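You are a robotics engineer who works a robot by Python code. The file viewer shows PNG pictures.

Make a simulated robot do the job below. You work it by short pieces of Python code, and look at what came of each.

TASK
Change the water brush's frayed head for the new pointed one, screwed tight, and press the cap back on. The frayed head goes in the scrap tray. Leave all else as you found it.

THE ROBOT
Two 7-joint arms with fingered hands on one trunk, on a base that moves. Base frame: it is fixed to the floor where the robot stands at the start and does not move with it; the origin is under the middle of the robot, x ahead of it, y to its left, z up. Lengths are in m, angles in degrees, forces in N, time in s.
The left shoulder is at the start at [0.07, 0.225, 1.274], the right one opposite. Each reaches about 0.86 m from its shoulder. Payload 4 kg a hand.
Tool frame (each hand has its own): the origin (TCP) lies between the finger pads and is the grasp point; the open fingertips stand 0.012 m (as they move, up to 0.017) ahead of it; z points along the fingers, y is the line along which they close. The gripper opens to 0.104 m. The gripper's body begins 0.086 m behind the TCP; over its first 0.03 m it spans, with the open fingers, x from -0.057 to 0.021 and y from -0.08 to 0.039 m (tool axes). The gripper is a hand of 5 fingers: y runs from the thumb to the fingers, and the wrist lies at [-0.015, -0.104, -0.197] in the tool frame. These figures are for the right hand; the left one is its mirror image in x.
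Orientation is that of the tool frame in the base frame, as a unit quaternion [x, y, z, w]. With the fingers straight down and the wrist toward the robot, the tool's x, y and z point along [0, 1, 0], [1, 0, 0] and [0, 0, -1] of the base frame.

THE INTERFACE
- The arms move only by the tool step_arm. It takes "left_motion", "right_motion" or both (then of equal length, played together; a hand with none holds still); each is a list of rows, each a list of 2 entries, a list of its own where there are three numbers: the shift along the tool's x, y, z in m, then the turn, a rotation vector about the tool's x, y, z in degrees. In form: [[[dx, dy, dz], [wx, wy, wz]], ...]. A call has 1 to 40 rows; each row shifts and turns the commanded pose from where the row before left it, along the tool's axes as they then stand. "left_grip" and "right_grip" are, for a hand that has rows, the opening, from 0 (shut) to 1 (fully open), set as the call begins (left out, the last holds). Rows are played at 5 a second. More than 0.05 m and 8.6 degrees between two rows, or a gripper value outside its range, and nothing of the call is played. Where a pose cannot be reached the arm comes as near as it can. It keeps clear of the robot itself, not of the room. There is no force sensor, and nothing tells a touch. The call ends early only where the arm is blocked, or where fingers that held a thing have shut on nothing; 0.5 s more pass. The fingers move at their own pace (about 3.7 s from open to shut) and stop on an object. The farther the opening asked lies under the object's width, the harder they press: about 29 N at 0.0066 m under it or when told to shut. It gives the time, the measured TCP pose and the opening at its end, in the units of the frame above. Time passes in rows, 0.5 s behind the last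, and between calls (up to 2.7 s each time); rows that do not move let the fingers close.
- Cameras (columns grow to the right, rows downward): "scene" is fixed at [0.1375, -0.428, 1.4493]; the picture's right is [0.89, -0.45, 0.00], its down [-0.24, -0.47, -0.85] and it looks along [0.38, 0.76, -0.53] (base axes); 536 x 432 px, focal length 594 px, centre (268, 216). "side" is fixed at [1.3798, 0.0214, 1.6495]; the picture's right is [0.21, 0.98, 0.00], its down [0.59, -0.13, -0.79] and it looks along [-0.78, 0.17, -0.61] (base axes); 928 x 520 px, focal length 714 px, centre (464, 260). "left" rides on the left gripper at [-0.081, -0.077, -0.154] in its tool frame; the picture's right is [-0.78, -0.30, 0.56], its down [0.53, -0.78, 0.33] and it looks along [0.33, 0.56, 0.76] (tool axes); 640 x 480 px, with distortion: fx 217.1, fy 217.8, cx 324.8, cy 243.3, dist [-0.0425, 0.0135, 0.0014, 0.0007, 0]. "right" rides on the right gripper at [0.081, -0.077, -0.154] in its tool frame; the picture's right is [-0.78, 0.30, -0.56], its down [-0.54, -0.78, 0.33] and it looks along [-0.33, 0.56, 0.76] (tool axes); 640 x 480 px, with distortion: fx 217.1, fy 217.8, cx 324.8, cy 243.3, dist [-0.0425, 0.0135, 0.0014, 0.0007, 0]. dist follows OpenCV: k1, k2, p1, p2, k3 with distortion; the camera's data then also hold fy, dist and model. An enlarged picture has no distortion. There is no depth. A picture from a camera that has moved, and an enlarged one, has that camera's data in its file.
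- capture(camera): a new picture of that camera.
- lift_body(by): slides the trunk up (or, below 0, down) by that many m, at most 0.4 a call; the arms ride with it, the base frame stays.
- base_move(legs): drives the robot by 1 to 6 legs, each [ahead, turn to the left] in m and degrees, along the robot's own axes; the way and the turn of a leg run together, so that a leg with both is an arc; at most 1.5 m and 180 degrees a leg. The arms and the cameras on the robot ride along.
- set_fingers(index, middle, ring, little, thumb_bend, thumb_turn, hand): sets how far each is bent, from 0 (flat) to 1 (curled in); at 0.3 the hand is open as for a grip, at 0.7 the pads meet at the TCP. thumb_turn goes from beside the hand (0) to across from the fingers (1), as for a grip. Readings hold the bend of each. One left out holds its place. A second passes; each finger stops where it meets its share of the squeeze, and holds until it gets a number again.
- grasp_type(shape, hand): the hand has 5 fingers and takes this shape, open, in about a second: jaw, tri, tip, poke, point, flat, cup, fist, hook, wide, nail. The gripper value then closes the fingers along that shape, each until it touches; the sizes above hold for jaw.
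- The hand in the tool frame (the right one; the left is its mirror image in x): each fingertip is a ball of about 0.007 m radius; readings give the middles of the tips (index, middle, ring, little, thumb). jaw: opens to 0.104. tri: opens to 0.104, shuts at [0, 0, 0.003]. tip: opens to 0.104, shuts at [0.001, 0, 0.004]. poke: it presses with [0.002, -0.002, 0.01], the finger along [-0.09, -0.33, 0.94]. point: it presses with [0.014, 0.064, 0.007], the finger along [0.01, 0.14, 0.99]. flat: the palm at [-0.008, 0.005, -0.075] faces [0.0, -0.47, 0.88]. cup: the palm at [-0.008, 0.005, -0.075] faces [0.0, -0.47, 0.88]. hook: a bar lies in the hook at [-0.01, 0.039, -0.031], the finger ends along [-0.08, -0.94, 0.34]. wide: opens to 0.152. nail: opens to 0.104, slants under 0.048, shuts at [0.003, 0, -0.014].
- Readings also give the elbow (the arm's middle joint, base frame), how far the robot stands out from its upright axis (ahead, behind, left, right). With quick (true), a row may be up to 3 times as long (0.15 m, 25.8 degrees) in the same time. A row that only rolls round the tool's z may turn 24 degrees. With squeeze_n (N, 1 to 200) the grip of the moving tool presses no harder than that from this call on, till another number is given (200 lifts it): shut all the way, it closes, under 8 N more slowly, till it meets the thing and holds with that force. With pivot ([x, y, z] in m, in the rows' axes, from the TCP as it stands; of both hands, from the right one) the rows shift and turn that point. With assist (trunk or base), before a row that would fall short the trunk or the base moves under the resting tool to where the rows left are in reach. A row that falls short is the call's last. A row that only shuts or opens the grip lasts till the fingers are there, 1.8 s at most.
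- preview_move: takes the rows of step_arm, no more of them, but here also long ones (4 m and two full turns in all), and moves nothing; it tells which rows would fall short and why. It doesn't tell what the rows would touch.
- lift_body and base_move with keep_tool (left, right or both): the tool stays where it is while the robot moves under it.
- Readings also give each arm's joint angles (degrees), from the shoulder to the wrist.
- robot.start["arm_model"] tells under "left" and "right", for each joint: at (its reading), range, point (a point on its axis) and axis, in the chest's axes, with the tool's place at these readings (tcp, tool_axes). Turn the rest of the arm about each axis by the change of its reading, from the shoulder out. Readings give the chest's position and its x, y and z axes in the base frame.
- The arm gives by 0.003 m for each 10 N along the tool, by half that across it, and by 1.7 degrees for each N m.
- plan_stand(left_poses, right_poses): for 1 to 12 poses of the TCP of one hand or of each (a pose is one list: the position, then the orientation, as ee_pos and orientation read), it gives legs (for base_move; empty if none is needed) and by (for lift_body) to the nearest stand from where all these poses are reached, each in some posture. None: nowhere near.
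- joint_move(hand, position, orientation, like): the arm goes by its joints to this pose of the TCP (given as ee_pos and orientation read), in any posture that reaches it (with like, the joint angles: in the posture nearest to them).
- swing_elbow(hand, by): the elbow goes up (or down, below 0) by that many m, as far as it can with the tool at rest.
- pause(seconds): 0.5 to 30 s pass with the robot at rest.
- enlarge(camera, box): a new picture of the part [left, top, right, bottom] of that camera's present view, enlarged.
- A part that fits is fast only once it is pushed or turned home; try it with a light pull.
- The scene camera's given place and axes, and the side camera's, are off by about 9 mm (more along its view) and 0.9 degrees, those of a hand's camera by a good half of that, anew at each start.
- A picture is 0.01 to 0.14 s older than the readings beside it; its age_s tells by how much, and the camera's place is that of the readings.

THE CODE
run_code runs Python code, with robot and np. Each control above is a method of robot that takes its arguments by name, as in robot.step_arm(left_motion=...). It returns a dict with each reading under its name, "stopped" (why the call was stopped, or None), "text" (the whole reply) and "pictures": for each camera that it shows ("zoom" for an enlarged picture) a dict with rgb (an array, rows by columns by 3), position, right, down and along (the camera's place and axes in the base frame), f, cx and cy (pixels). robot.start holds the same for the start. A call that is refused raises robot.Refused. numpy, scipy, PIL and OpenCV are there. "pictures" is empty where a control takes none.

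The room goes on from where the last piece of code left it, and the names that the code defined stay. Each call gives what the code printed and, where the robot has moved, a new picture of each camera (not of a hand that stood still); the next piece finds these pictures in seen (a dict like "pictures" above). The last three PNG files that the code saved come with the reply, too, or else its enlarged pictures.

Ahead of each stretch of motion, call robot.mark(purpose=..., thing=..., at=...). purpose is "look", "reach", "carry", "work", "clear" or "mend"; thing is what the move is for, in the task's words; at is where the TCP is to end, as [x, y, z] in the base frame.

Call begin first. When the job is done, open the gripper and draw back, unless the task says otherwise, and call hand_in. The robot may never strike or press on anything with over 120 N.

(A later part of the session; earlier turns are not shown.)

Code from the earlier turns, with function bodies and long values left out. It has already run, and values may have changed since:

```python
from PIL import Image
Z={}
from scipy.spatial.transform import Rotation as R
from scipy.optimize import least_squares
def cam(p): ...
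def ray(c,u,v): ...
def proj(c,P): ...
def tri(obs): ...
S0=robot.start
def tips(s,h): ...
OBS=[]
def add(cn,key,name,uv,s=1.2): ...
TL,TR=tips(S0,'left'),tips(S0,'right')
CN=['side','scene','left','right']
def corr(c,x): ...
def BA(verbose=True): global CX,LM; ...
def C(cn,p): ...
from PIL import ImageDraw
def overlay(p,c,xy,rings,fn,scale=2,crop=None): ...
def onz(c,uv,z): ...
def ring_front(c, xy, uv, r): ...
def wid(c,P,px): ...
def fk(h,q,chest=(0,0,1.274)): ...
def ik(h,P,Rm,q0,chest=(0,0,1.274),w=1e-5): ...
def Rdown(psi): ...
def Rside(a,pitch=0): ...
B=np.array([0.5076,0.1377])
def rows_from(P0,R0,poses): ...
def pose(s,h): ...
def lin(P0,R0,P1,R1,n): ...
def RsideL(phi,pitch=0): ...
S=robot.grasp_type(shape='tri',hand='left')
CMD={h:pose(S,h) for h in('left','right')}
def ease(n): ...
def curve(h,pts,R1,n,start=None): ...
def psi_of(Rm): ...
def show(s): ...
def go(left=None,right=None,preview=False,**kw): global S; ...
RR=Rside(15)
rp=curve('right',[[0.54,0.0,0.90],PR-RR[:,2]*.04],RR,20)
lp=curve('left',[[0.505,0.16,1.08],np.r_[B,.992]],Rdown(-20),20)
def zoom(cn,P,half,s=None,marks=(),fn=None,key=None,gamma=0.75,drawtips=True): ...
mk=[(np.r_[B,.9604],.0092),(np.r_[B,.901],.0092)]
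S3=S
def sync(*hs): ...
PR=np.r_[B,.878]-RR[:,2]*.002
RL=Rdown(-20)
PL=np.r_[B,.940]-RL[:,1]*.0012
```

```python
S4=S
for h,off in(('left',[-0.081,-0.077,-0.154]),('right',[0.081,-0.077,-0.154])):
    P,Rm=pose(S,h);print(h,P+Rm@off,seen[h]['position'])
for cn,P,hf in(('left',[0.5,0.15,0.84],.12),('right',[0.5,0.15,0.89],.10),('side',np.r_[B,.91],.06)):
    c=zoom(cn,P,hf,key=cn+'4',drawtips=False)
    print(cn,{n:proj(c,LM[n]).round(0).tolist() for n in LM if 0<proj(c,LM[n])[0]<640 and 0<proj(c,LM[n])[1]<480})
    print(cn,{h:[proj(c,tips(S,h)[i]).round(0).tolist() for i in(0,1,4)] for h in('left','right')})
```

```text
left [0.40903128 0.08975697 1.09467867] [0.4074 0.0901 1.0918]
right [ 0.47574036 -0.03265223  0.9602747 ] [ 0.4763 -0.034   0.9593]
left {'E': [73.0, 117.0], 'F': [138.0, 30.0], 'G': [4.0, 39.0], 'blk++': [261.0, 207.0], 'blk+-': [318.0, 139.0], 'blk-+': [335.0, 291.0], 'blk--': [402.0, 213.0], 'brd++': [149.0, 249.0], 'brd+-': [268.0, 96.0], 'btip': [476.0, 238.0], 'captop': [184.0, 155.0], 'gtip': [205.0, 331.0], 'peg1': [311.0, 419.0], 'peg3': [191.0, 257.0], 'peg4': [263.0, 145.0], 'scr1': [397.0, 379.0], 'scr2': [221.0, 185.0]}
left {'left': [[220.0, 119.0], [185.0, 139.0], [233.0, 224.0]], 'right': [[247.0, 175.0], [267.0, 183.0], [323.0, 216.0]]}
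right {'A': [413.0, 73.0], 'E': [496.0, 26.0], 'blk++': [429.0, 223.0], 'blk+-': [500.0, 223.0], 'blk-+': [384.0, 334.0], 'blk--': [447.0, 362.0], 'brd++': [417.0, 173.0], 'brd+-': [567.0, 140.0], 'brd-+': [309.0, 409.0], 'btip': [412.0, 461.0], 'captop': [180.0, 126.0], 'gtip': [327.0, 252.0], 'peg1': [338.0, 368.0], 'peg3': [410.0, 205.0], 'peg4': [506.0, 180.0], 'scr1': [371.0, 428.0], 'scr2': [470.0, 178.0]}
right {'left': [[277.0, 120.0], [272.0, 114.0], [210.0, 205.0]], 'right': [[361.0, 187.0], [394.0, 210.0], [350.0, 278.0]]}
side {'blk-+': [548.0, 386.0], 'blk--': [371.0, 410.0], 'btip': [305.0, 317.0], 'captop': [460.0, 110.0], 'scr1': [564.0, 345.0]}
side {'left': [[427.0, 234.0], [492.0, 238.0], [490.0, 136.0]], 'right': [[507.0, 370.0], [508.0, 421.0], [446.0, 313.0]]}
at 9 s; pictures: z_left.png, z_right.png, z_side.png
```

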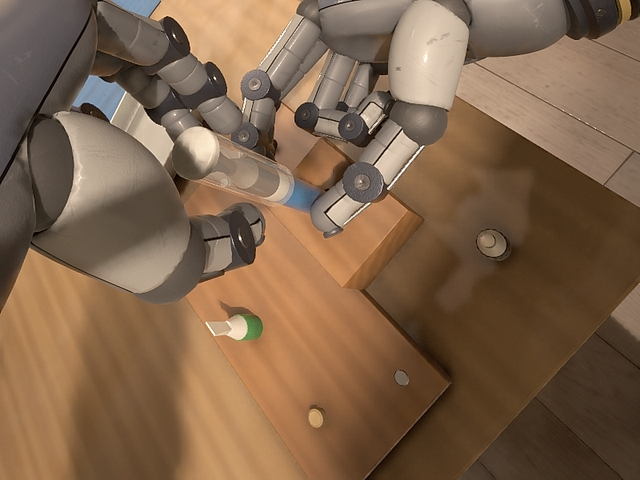

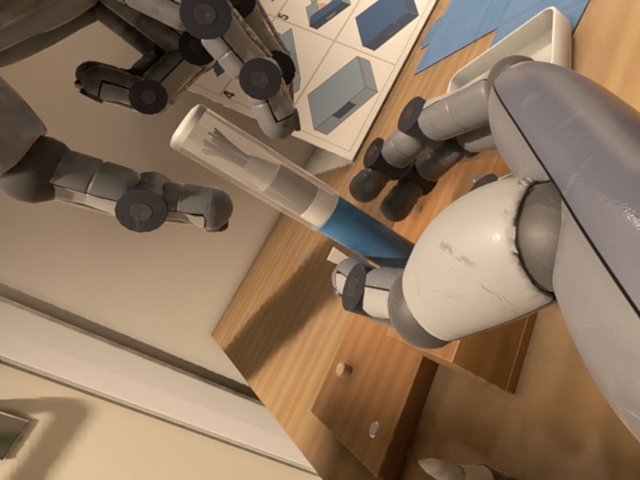

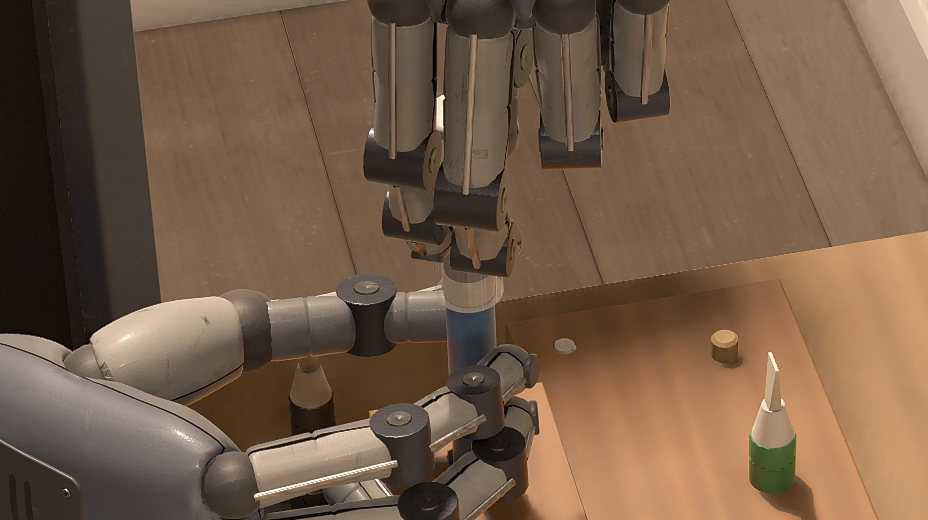

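```python
MOUNT={}
for h,sg in(('left',-1),('right',1)):
    p=S0['pictures'][h];P,Rm=pose(S0,h)
    Bm=np.array([[-0.7773,0.296*sg,-0.5555*sg],[-0.5335*sg,-0.777,0.3335],[-0.3335*sg,0.5555,0.7615]]).T
    U,_,Vt=np.linalg.svd(Bm);MOUNT[h]=(np.array([0.081*sg,-0.077,-0.154]),U@Vt)
REST={0:S0,3:S3,4:S4}
LINK=[] # (hand, restA, restB, dP in A's tool frame, dR, sigma)
def link(h,a,b,A,Bp,s=.0006): LINK.append((h,a,b,A[1].T@(Bp[0]-A[0]),A[1].T@Bp[1],s))
link('left',0,3,pose(S0,'left'),lp[-1]);link('right',0,3,pose(S0,'right'),rp[-1])
link('left',3,4,(pose(S3,'left')[0],RL),CMD['left']);link('right',3,4,(pose(S3,'right')[0],RR),CMD['right'])
O2=[]
for cn,c,n,uv,s in OBS:
    if cn=='right' and isinstance(n,str) and n=='blk+-': continue
    if not isinstance(n,str):
        n=[(h,i) for h,T in(('left',TL),('right',TR)) for i in range(5) if np.allclose(T[i],n)][0]
    elif n in('captop','btip'): continue
    O2.append((0,cn,c,n,uv,s))
def ob(rest,cn,key,d,s=1.5):
    for n,uv in d.items(): O2.append((rest,cn,cam(Z[key]),n,np.array(uv,float),s*(1 if isinstance(n,str) else 1.5)))
ob(0,'side','side1',{'disc':(456,65),'capb':(463.5,235),'btip':(304.5,261),'bcol':(310.5,336)})
ob(0,'scene','scene1',{'disc':(267,59),'capb':(261,219)})
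ob(0,'scene','scene0',{'btip':(240.5,324)})
ob(0,'left','left1',{'disc':(287,74),'capb':(216,201),'btip':(527,359),'bcol':(479,396)},2)
ob(3,'left','left3',{'peg4':(335,194),'scr1':(491,457),'blk-+':(430,360),'brd+-':(339,138),'disc':(286,224),'capb':(357,250),'bcol':(590,312),('left',0):(246,130),('left',1):(199,154),('right',4):(476,211)})
ob(3,'right','right3',{'peg1':(437,453),'disc':(263,203),'capb':(409,287),('right',0):(503,237),('right',1):(539,260),('left',0):(222,97),('left',4):(141,220)})
ob(3,'scene','scene3',{('left',0):(340,115),('left',1):(331,86),('left',4):(208,111),('right',0):(365,330),('right',1):(363,364),('right',4):(288,401)})
ob(4,'left','left4',{'scr1':(402,377.5),'peg1':(315.5,417),'blk-+':(343,289),'disc':(196,153),'bcol':(491,243),'gtip':(211,329)})
ob(4,'right','right4',{'A':(415,74),'brd-+':(312,411),'peg1':(341,369),'scr1':(374,429),'disc':(188,127),'capb':(327,210),'btip':(417,461),('right',0):(365,187),('right',1):(396,206),('left',0):(279,121),('left',4):(212,206)})
ob(4,'side','side4',{('right',0):(509,369),('right',1):(510,421)},2)
THB=np.array([0,0,0.0015])
def camtrue(cn,c,x,T=None):
    if T is not None:
        o,Bm=MOUNT[cn];c=dict(c);c['position']=T[0]+T[1]@o;c['right'],c['down'],c['along']=(T[1]@Bm).T
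    return corr(c,x)
def BA2():
    global CX,LM,HP
    names=sorted({o[3] for o in O2 if isinstance(o[3],str)})
    P0=np.array([tri([(o[2],o[4]) for o in O2 if o[3]==n])[0] for n in names])
    keys=[(r,h) for r in REST for h in('left','right')];n0=24+6*len(keys)
    base={k:pose(REST[k[0]],k[1]) for k in keys}
    def unpack(x): return {k:(base[k][0]+x[24+6*i:27+6*i],R.from_rotvec(x[27+6*i:30+6*i]).as_matrix()@base[k][1]) for i,k in enumerate(keys)}
    given={(o[0],o[1]):o[2] for o in O2 if o[1] in MOUNT}
    def res(x):
        r=[];T=unpack(x);P=x[n0:].reshape(-1,3)
        for rest,cn,c,n,uv,s in O2:
            i=CN.index(cn)
            X=P[names.index(n)] if isinstance(n,str) else T[(rest,n[0])][0]+T[(rest,n[0])][1]@(np.array(REST[rest][n[0]+'_fingertips'][n[1]])+(THB if n[1]==4 else 0))
            r+=list((proj(camtrue(cn,c,x[6*i:6*i+6],T.get((rest,cn))),X)-uv)/s)
        for i,cn in enumerate(CN):
            k=1 if i<2 else .55
            r+=list(x[6*i:6*i+3]/(np.array([.005,.005,.009])*k))+list(x[6*i+3:6*i+6]/(np.radians(.55)*k))
        for i,k in enumerate(keys):
            r+=list(x[24+6*i:27+6*i]/.001)+list(x[27+6*i:30+6*i]/np.radians(.15))
            if k in given: r+=list((T[k][0]+T[k][1]@MOUNT[k[1]][0]-given[k]['position'])/.0012)
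        for h,a,b,dP,dR,s in LINK:
            A,Bq=T[(a,h)],T[(b,h)]
            r+=list((A[1].T@(Bq[0]-A[0])-dP)/s)+list(R.from_matrix(dR.T@A[1].T@Bq[1]).as_rotvec()/np.radians(.15))
        return np.array(r)
    s=least_squares(res,np.r_[np.concatenate([CX[c] for c in CN]),np.zeros(n0-24),P0.ravel()],x_scale=.01,loss='soft_l1',f_scale=2,max_nfev=15)
    CX={cn:s.x[6*i:6*i+6] for i,cn in enumerate(CN)};LM=dict(zip(names,s.x[n0:].reshape(-1,3)));HP=unpack(s.x)
    for cn in CN: print(cn,(CX[cn][:3]*1000).round(1),np.degrees(CX[cn][3:]).round(2))
    for i,k in enumerate(keys): print(k,HP[k][0].round(4),(s.x[24+6*i:27+6*i]*1000).round(1),np.degrees(s.x[27+6*i:30+6*i]).round(2))
    print({n:LM[n].round(4).tolist() for n in names})
    r=res(s.x)[:2*len(O2)].reshape(-1,2);print('rms',np.sqrt((r**2).mean()))
    for o,e in zip(O2,r):
        if np.abs(e).max()>2: print('  big',o[0],o[1],o[3],e.round(1))
import time;t=time.time();BA2();print(time.time()-t)
```

```text
side [-1.8  1.8  3.7] [0.14 0.55 0.02]
scene [ 7.1  6.1 -6.5] [ 0.88 -0.23  1.19]
left [-4.4  1.6 -4.6] [ 0.07 -0.02 -0.25]
right [0.7 3.8 6.1] [-0.07  0.34 -0.39]
(0, 'left') [0.4609 0.415  1.1449] [ 0.2 -0.5 -0.6] [-0.04 -0.03  0.  ]
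(0, 'right') [ 0.5863 -0.1437  1.1481] [-0.4  0.1  0.4] [-0.11  0.14  0.09]
(3, 'left') [0.5078 0.1366 0.9916] [ 0.9  0.9 -0.7] [-0.09 -0.02 -0.02]
(3, 'right') [0.516  0.0987 0.8781] [ 0.8 -0.4  0.5] [-0.06 -0.03  0.01]
(4, 'left') [0.5085 0.1405 0.9405] [-0.8  0.7 -0.4] [ 0.05 -0.04 -0.03]
(4, 'right') [0.5097 0.1354 0.878 ] [-0.1 -0.3 -0.4] [ 0.09 -0.07  0.03]
{'A': [0.7488, 0.3866, 0.8019], 'B': [0.8982, 0.392, 0.8013], 'C': [0.7721, 0.0827, 0.8022], 'D': [0.8969, 0.0873, 0.8018], 'E': [0.7532, 0.2507, 0.8021], 'F': [0.7567, 0.1512, 0.8018], 'G': [0.9371, 0.2736, 0.7989], 'bcol': [0.4476, 0.0978, 0.8177], 'blk++': [0.5366, 0.1631, 0.8365], 'blk+-': [0.5384, 0.1135, 0.836], 'blk-+': [0.4772, 0.162, 0.8348], 'blk--': [0.4789, 0.1117, 0.8362], 'brd++': [0.5926, 0.2502, 0.8115], 'brd+-': [0.5983, 0.1161, 0.812], 'brd-+': [0.4192, 0.2438, 0.8114], 'btip': [0.4473, 0.0981, 0.847], 'capb': [0.5079, 0.1373, 0.9003], 'disc': [0.5077, 0.1373, 0.9602], 'gtip': [0.5043, 0.222, 0.8572], 'peg1': [0.4499, 0.2199, 0.8187], 'peg3': [0.5594, 0.2242, 0.819], 'peg4': [0.5728, 0.14, 0.819], 'scr1': [0.4365, 0.1744, 0.813], 'scr2': [0.5813, 0.1802, 0.8127]}
rms 0.5077841354190352
  big 0 left blk-+ [ 3.7 -0.3]
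  big 3 left blk-+ [-2.1  0.3]
7.376305341720581
at 9 s; pictures: none, as the robot has not moved
```

```python
B=np.array([0.5078,0.1373]);H=np.array([0.4476,0.0979])
for h in('left','right'): CMD[h]=(HP[(4,h)][0],CMD[h][1])
PR=np.r_[B,.878]-RR[:,2]*.002;PL=np.r_[B,.940]-RL[:,1]*.0012
robot.mark(purpose='reach',thing='water brush barrel and cap',at=PL.tolist())
go([(PL,RL)]*4,[(PR,RR)]*4,left_grip=0,right_grip=0,squeeze_n=15)
def CT(cn,p,T=None):
    return camtrue(cn,cam(p),CX[cn],(T or CMD[cn]) if cn in MOUNT else None)
def tipsC(h):
    f=np.array(S[h+'_fingertips']);f[4]+=THB;return CMD[h][0]+f@CMD[h][1].T
def zoom(cn,P,half,marks=(),fn=None,key=None,gamma=0.75,drawtips=False):
    c0=CT(cn,S0['pictures'][cn])
    W,Hh={'scene':(536,432),'side':(928,520)}.get(cn,(640,480))
    u,v=proj(c0,P);hp=max(half*c0['f']/((np.array(P)-c0['position'])@c0['along']),Hh/16)
    box=[int(max(u-hp*W/Hh,0)),int(max(v-hp,0)),int(min(u+hp*W/Hh,W)),int(min(v+hp,Hh))]
    p=robot.enlarge(camera=cn,box=box)['pictures']['zoom'];c=CT(cn,p)
    Z[key or cn]=p;ZC[key or cn]=c
    im=Image.fromarray(p['rgb']).point(lambda v:255*(v/255)**gamma);d=ImageDraw.Draw(im)
    if drawtips:
      for h in('left','right'):
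        for i in(0,1,4):
            T=tipsC(h)[i];dep=(T-c['position'])@c['along']
            if dep>0.02:
                q=proj(c,T);rr=.007*c['f']/dep;d.ellipse([q[0]-rr,q[1]-rr,q[0]+rr,q[1]+rr],outline=(0,255,255))
    for m in marks:
        ctr,rad=np.array(m[0]),m[1]
        d.line([tuple(proj(c,ctr+[rad*np.cos(t),rad*np.sin(t),0])) for t in np.linspace(0,2*np.pi,40)],fill=(0,255,0))
    im.save(fn or f'z_{cn}.png');return c
ZC={}
mk=[(np.r_[B,.9602],.0092),(np.r_[B,.9003],.0092)]
for cn in('scene','right','left'): zoom(cn,np.r_[B,.915],.055,marks=mk,drawtips=True)
```

```text
t 10.5 stopped None chest [-0.0006, 0.0007, 1.2741]
left [0.5068 0.1367 0.9394] err mm [ 0.1 -1.  -0.6] rot err [ 0.1 -0.1  0. ] psi -20.0 open 0.0133 q [30.8, 37.4, -42.9, 116.3, 30.9, -77.2, 31.6]
   tips [[-0.0089, 0.0103, 0.0039], [0.0089, 0.0147, 0.0036], [-0.0003, -0.0153, 0.0028]] [0.68, 0.64, 0.95, 0.96, 0.64, 1.0]
right [0.5086 0.1371 0.8781] err mm [0.3 1.7 0.1] rot err [-0.1  0.1  0.1] psi 15.1 open 0.012 q [53.5, 11.0, -111.7, 56.1, -122.5, -41.8, -80.7]
   tips [[0.0079, 0.0134, 0.0041], [-0.0089, 0.0125, 0.0026], [0.0005, -0.0132, 0.003]] [0.66, 0.66, 0.98, 0.99, 0.66, 1.0]
at 10 s; pictures: scene, right, left, side, z_scene.png, z_right.png, z_left.png
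```

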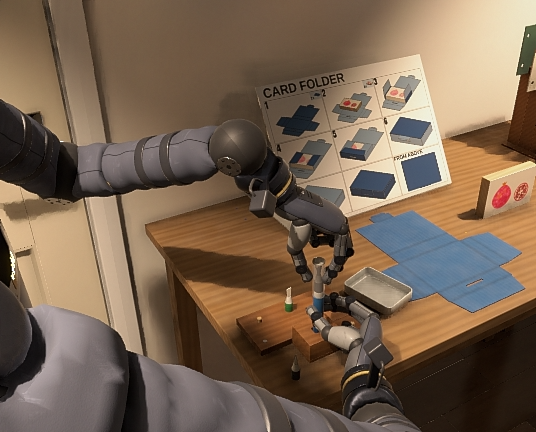

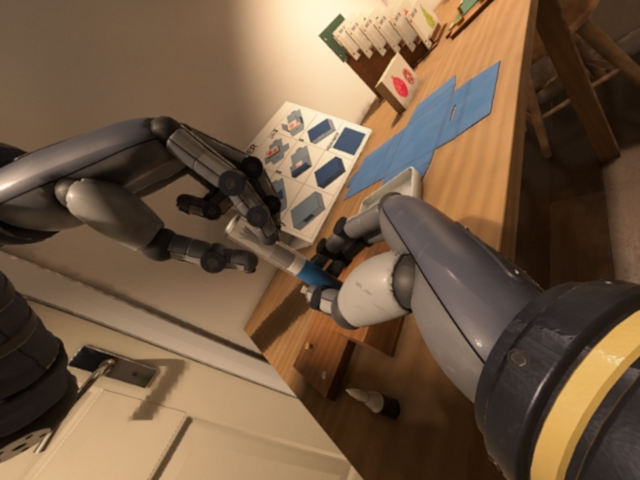

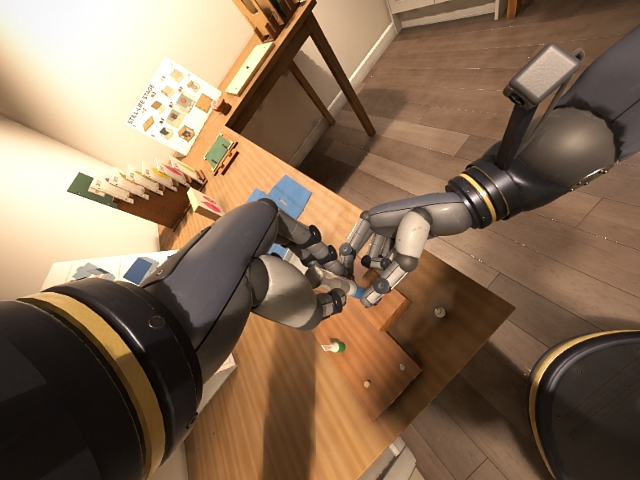

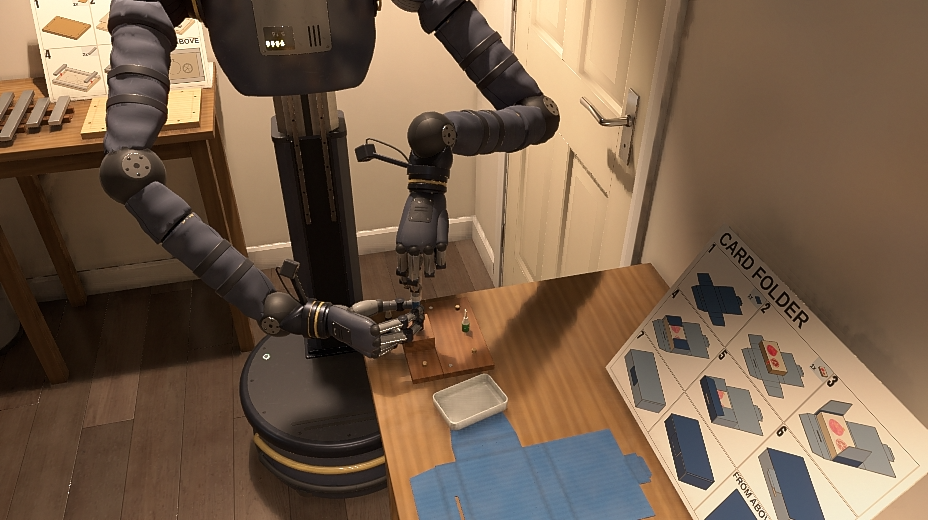

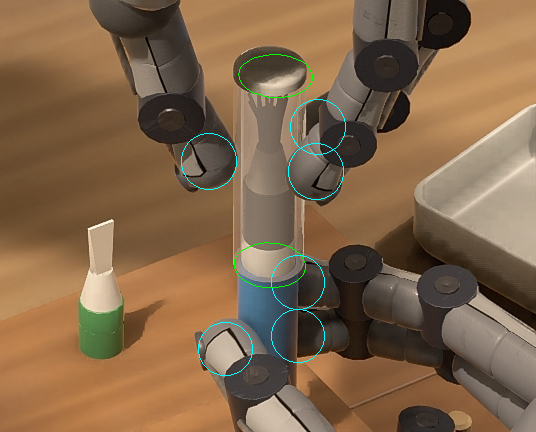

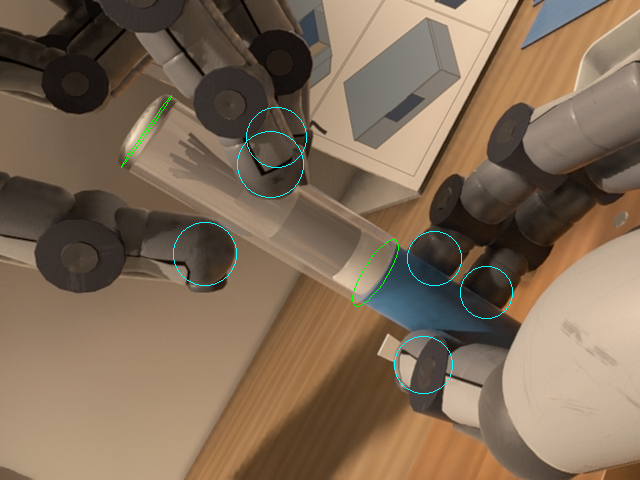

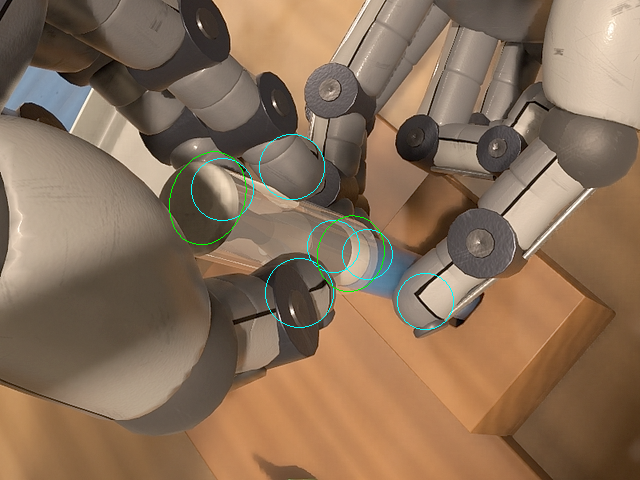

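```python
robot.mark(purpose='work',thing='cap',at=(PL+[0,0,.02]).tolist())
go([(PL+[0,0,d],RL) for d in(.002,.004,.007,.010,.013,.016,.020)])
for cn in('scene','right','side'): zoom(cn,np.r_[B,.925],.06,marks=mk)
```

```text
t 12.3 stopped None chest [-0.0005, 0.0005, 1.2741]
left [0.505  0.1374 0.9587] err mm [-1.7 -0.3 -1.3] rot err [ 0.1 -0.2  0. ] psi -20.0 open 0.0114 q [32.5, 37.4, -42.0, 118.2, 32.4, -80.1, 32.1]
   tips [[-0.009, 0.0092, 0.0031], [0.0092, 0.0127, 0.0046], [0.0005, -0.0128, 0.0021]] [0.69, 0.65, 1.0, 1.0, 0.65, 1.0]
right [0.5084 0.1346 0.8773] err mm [ 0.1 -0.8 -0.7] rot err [-0.3  0.2  0.1] psi 15.1 open 0.0115 q [53.5, 11.0, -111.7, 56.1, -122.5, -41.7, -80.6]
   tips [[0.0082, 0.0121, 0.0025], [-0.0089, 0.0122, 0.0031], [0.0005, -0.0132, 0.003]] [0.67, 0.67, 1.0, 1.0, 0.66, 1.0]
at 12 s; pictures: scene, left, side, z_scene.png, z_right.png, z_side.png
```

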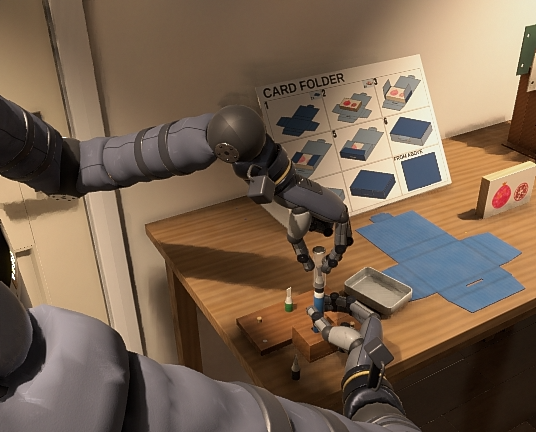

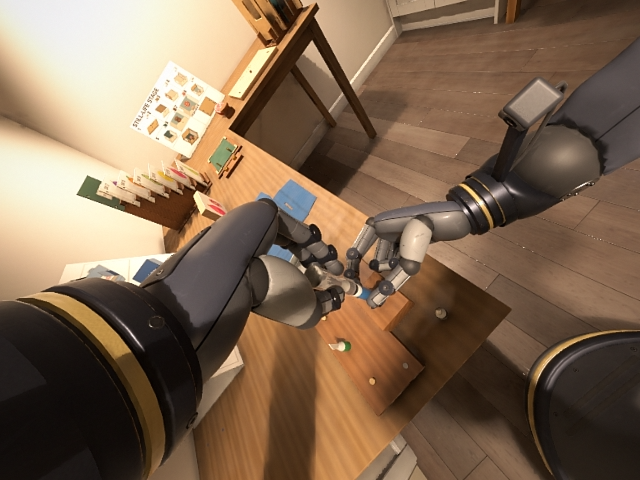

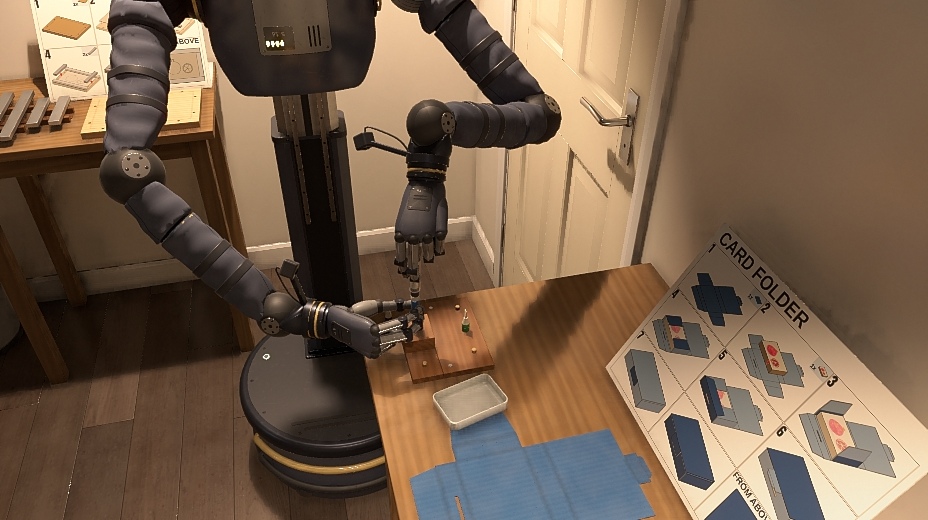

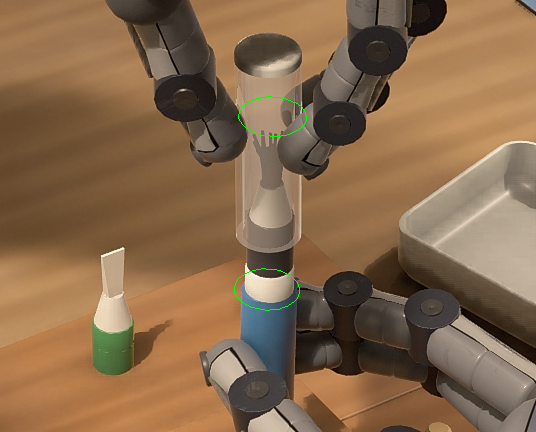

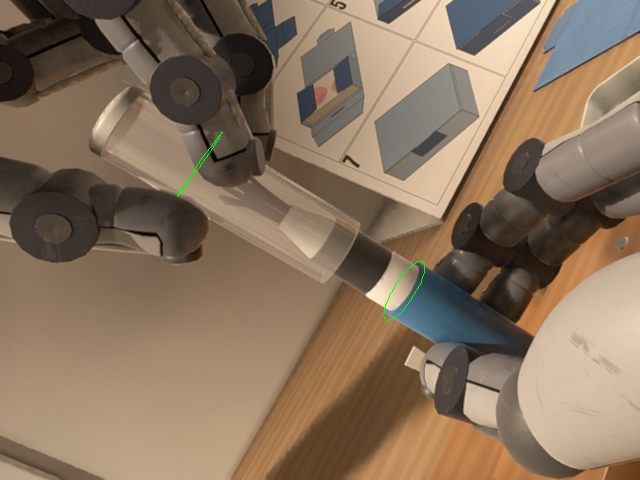

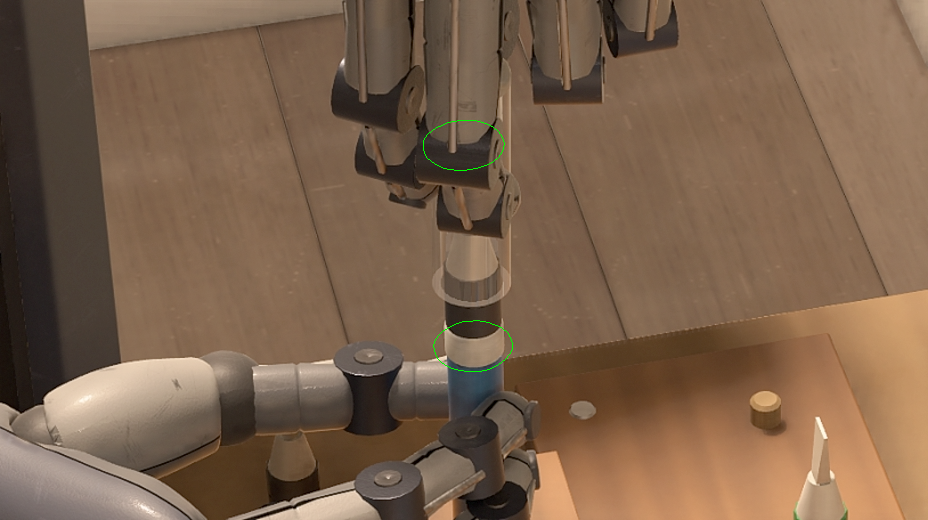

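```python
CP=np.array([0.485,0.305])
R2=Rdown(-70)
up=[(PL+[0,0,d],RL) for d in(.028,.040,.054,.068)]
ps=up+curve('left',[PL+[0,0.02,.10],np.r_[CP,1.0],np.r_[CP,.855]],R2,14,start=up[-1])
robot.mark(purpose='carry',thing='cap',at=[CP[0],CP[1],.842])
go(ps)
for cn in('scene','right','side'): zoom(cn,np.r_[CP,.845],.055,marks=[(np.r_[CP,.801],.0092)])
```

```text
t 16.5 stopped None chest [-0.0006, 0.0007, 1.2741]
left [0.4835 0.3039 0.8563] err mm [-1.5 -1.1  1.3] rot err [0.1 0.  0. ] psi -70.0 open 0.0121 q [21.8, 52.9, -31.2, 88.9, 87.7, -65.0, -61.0]
   tips [[-0.0081, 0.0094, 0.0031], [0.0092, 0.0127, 0.0046], [0.0005, -0.0128, 0.0021]] [0.69, 0.66, 1.0, 1.0, 0.65, 1.0]
right [0.5085 0.1345 0.8774] err mm [ 0.2 -0.9 -0.6] rot err [-0.3  0.2  0.1] psi 15.1 open 0.0119 q [53.5, 11.0, -111.7, 56.1, -122.5, -41.7, -80.5]
   tips [[0.0093, 0.0135, 0.0035], [-0.0095, 0.0127, 0.003], [0.0005, -0.0121, 0.0034]] [0.66, 0.66, 1.0, 1.0, 0.66, 1.0]
at 17 s; pictures: scene, left, side, z_scene.png, z_right.png, z_side.png
```

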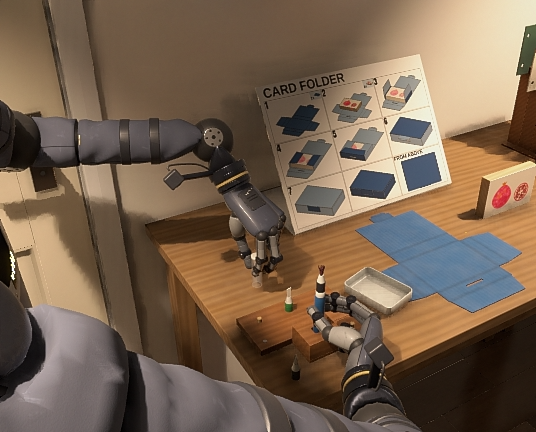

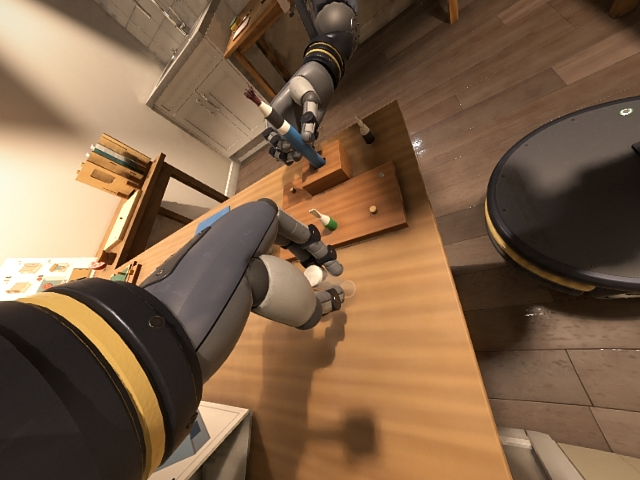

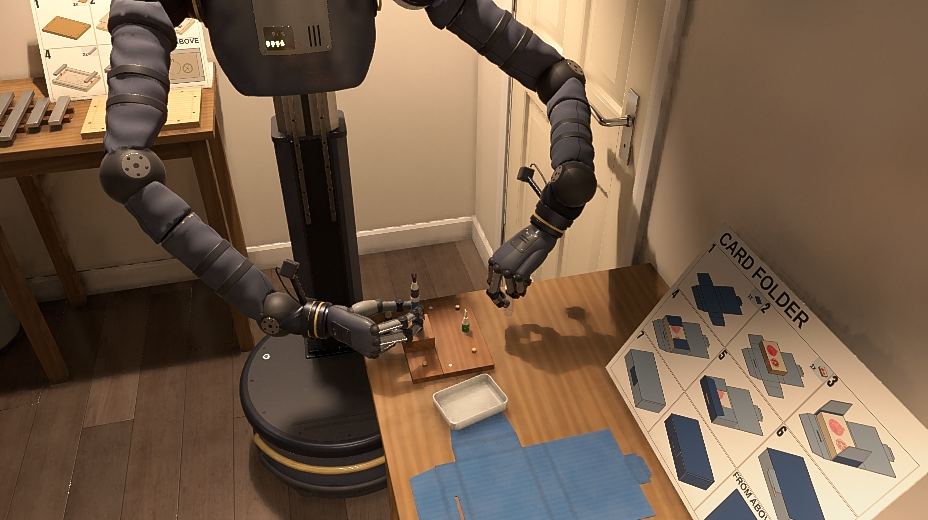

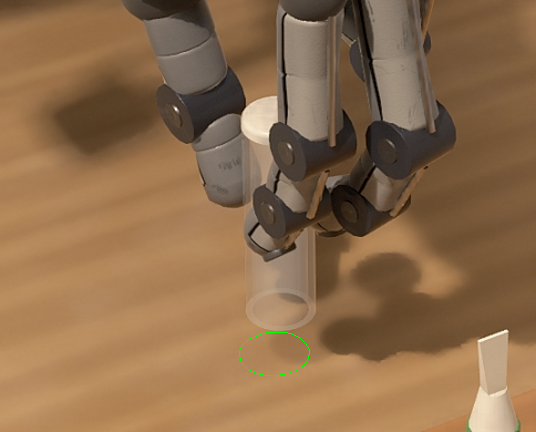

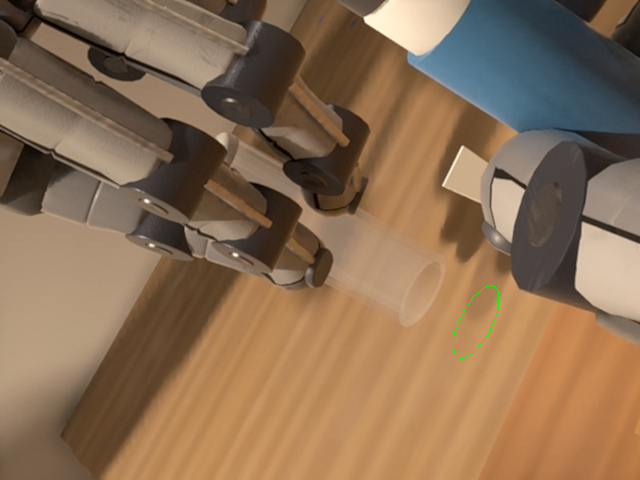

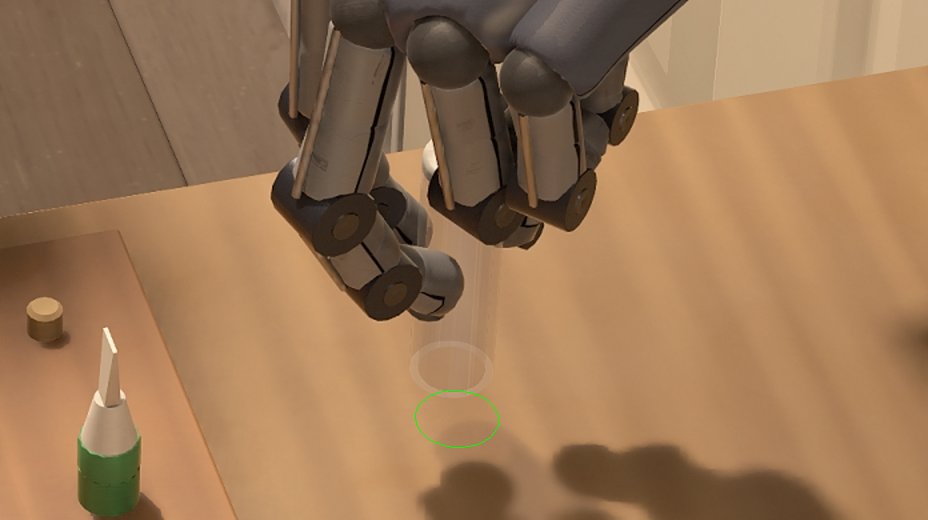

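```python
print('bottom',tri([(ZC['scene'],(281,309)),(ZC['right'],(422,293)),(ZC['side'],(451.5,369))]))
print('top',tri([(ZC['scene'],(276,121)),(ZC['side'],(464,160))]))
for cn in('scene','right','side'): zoom(cn,np.r_[B,.925],.045,marks=[(np.r_[B,.909],.0065),(np.r_[B,.9265],.0065)],key=cn+'h')
```

```text
bottom (array([0.48569071, 0.30266258, 0.81736027]), [0.0006, 0.001, 0.0006])
top (array([0.48672685, 0.30259634, 0.87638949]), [0.0001, 0.0001])
at 17 s; pictures: z_scene.png, z_right.png, z_side.png
```

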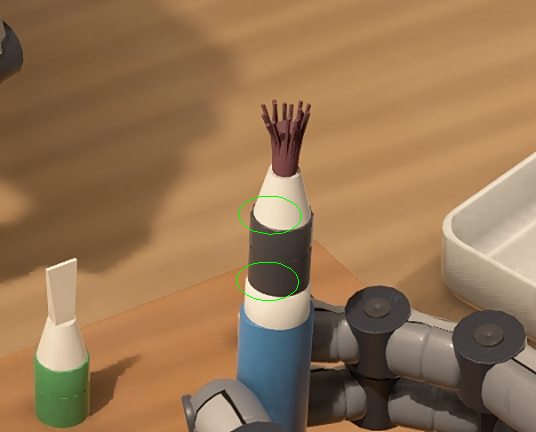

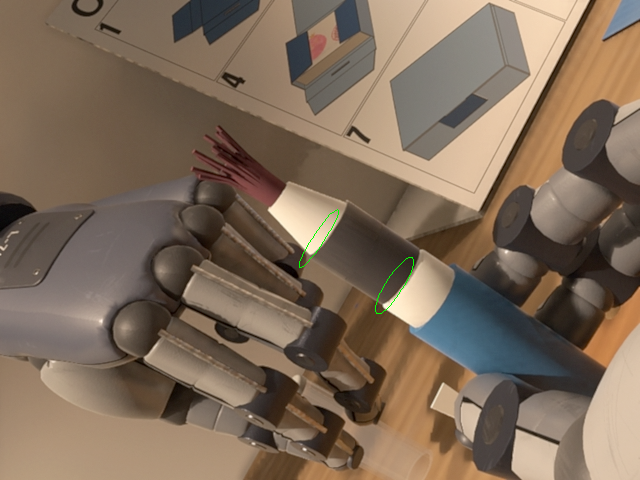

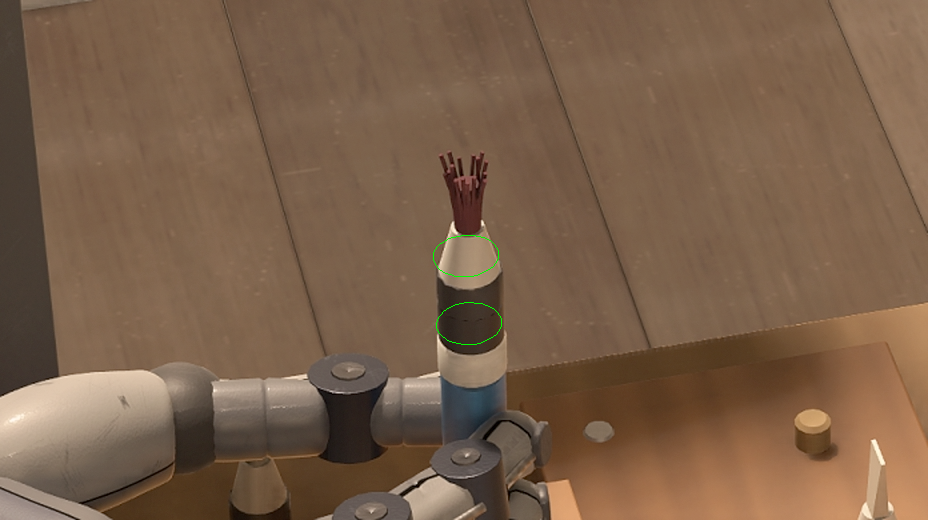

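```python
def axis(obs_lo,obs_hi):
    a,ra=tri(obs_lo);b,rb=tri(obs_hi);d=(b-a)/np.linalg.norm(b-a)
    print('lo',a.round(4),ra,'hi',b.round(4),rb,'tilt x,y deg',np.degrees(d[:2]).round(1));return a,b
axis([(ZC['sceneh'],(276,310)),(ZC['righth'],(433,298)),(ZC['sideh'],(473,366))],[(ZC['sceneh'],(285,169)),(ZC['righth'],(278,195)),(ZC['sideh'],(468,226))])
print(tri([(ZC['sceneh'],(282,213)),(ZC['righth'],(326,226)),(ZC['sideh'],(469.5,270))]))
robot.mark(purpose='carry',thing='cap',at=[CP[0],CP[1],.8385])
go([(np.r_[CP,z],R2) for z in(.849,.844,.841,.8395,.8385)])
robot.mark(purpose='clear',thing='cap',at=[CP[0],CP[1],.8385])
go([CMD['left']]*2,left_grip=0.31)
for cn in('scene','side'): zoom(cn,np.r_[CP,.845],.055,marks=[(np.r_[CP,.801],.0092)])
```

```text
lo [0.5101 0.1374 0.9003] [0.0001, 0.0005, 0.0004] hi [0.5111 0.1375 0.937 ] [0.0002, 0.0003, 0.0002] tilt x,y deg [1.6 0.1]
(array([0.51090794, 0.13746085, 0.92598614]), [0.0002, 0.0006, 0.0005])
t 18.0 stopped None chest [0.0003, -0.0, 1.2744]
left [0.4836 0.3026 0.8392] err mm [-1.4 -2.4  0.7] rot err [0.1 0.  0. ] psi -70.0 open 0.0124 q [21.2, 51.5, -31.6, 86.6, 87.3, -63.8, -63.2]
   tips [[-0.0081, 0.0094, 0.0031], [0.0089, 0.0132, 0.003], [0.0005, -0.0128, 0.0021]] [0.7, 0.66, 1.0, 1.0, 0.65, 1.0]
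right [0.5083 0.1343 0.8775] err mm [-0.  -1.1 -0.5] rot err [-0.3  0.2  0.1] psi 15.1 open 0.0119 q [53.5, 11.0, -111.7, 56.0, -122.5, -41.7, -80.5]
   tips [[0.0093, 0.0135, 0.0035], [-0.0095, 0.0127, 0.003], [0.0005, -0.0121, 0.0034]] [0.66, 0.66, 1.0, 1.0, 0.66, 1.0]
t 19.7 stopped None chest [0.0007, 0.0002, 1.2743]
left [0.4834 0.3034 0.8378] err mm [-1.6 -1.6 -0.7] rot err [0.1 0.  0. ] psi -70.0 open 0.0325 q [21.1, 51.5, -31.6, 86.5, 87.2, -63.8, -63.2]
   tips [[-0.0083, 0.0237, 0.0033], [0.0089, 0.0236, 0.0033], [0.0003, -0.0236, 0.0028]] [0.58, 0.58, 0.96, 0.97, 0.59, 1.0]
right [0.5085 0.1345 0.8775] err mm [ 0.2 -0.9 -0.5] rot err [-0.3  0.2  0.1] psi 15.1 open 0.0119 q [53.5, 11.0, -111.7, 56.1, -122.5, -41.7, -80.5]
   tips [[0.0093, 0.0135, 0.0035], [-0.0095, 0.0127, 0.003], [0.0005, -0.0121, 0.0034]] [0.66, 0.66, 1.0, 1.0, 0.66, 1.0]
at 20 s; pictures: scene, left, side, z_scene.png, z_side.png
```

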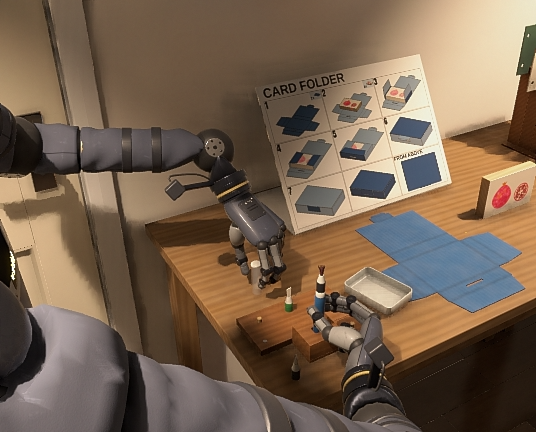

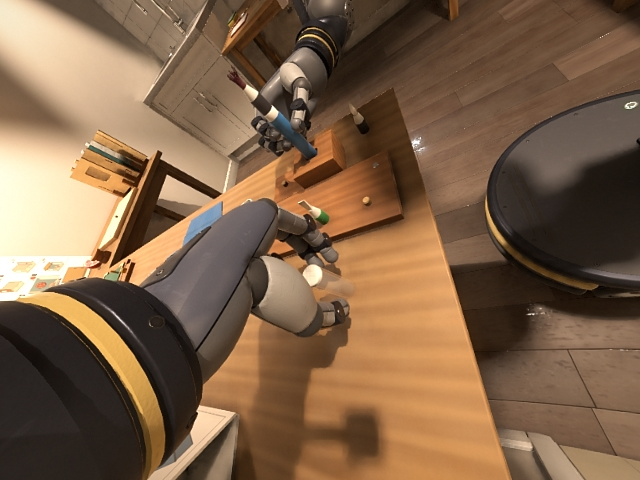

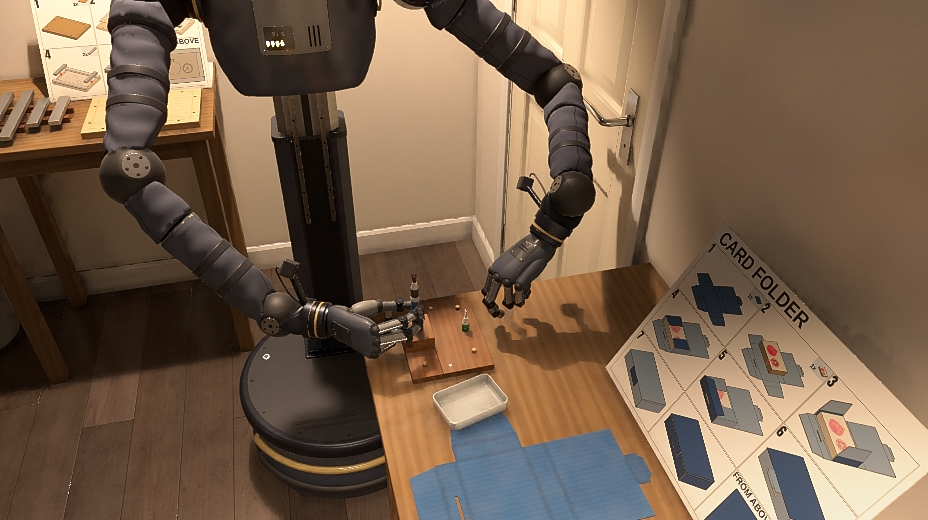

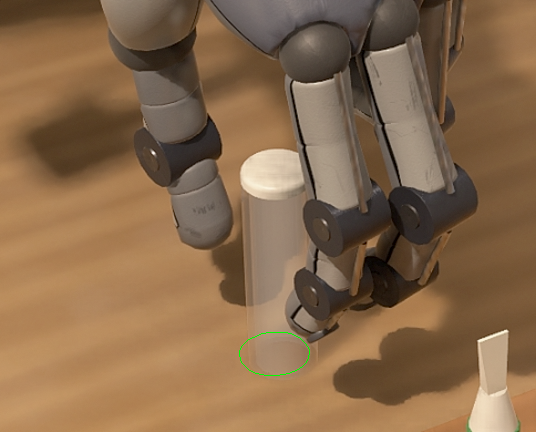

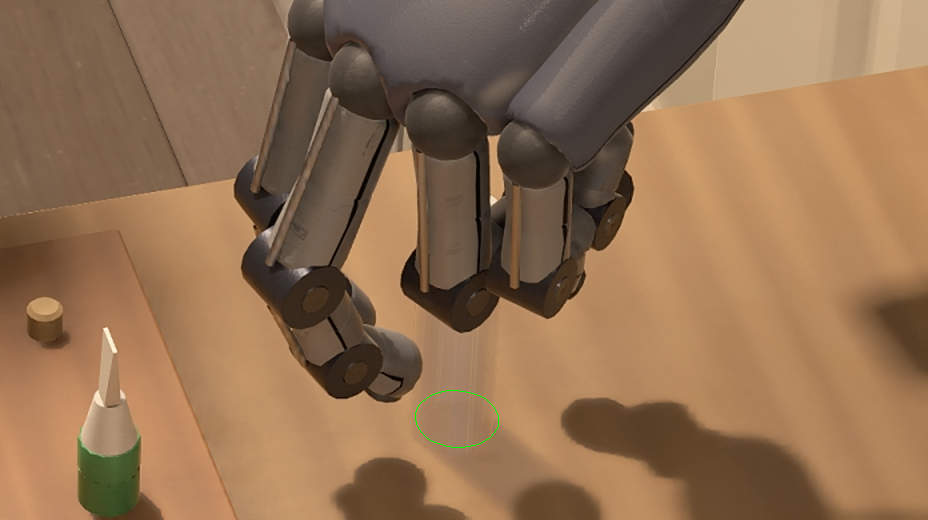

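```python
CMD['left']=(CMD['left'][0]+[-.001,-.0012,0],CMD['left'][1])
def over(xy,z,psi,off=(0,.0016)):
    Rm=Rdown(psi);return np.r_[xy,z]-Rm[:,0]*off[0]-Rm[:,1]*off[1],Rm
def turn(xy,z0,z1,p0,p1,n,off=(0,.0016)):
    return [over(xy,z0+(z1-z0)*t,p0+(p1-p0)*t,off) for t in ease(n)]
P=CMD['left'][0]
up=[(P+[0,0,d],R2) for d in(.008,.022,.04)]
A=np.array([.5085,.1374])
T=over(A,.965,-165)
ps=up+curve('left',[P+[0,0,.16],T[0]+[0,0.01,.08],T[0]+[0,0,.03],T[0]],T[1],16,start=up[-1])
go(ps+[over(A,.9215,-165)]+turn(A,.9215,.9225,-165,35,14),preview=True)
PR=PR+[-.0015,0,0]
robot.mark(purpose='reach',thing='frayed head',at=over(A,.9215,-165)[0].tolist())
go(ps,[(PR,RR)],left_grip=0.24)
for cn in('scene','right','left'): zoom(cn,np.r_[A,.935],.05,marks=[(np.r_[A,.909],.0065),(np.r_[A,.926],.0065)],drawtips=True)
```

```text
every row is in reach
t 23.8 stopped None chest [0.0005, -0.0011, 1.2751]
left [0.5098 0.1373 0.9645] err mm [-0.2 -0.5 -0.5] rot err [-0.2  0.1  0.1] psi -164.9 open 0.0229 q [72.4, 23.4, -79.1, 65.2, 105.4, -106.9, -120.3]
   tips [[-0.0087, 0.0194, 0.0042], [0.0089, 0.0201, 0.005], [-0.0006, -0.0205, 0.0027]] [0.6, 0.6, 0.95, 0.96, 0.61, 1.0]
right [0.5081 0.1354 0.879 ] err mm [1.3 0.  1. ] rot err [-0.1  0.2  0.1] psi 15.1 open 0.0112 q [53.4, 11.2, -111.6, 56.4, -122.5, -41.6, -80.9]
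   tips [[0.0086, 0.0119, 0.0029], [-0.0084, 0.0121, 0.0043], [-0.0011, -0.0116, 0.0025]] [0.66, 0.66, 1.0, 1.0, 0.67, 1.0]
at 24 s; pictures: scene, left, side, z_scene.png, z_right.png, z_left.png
```

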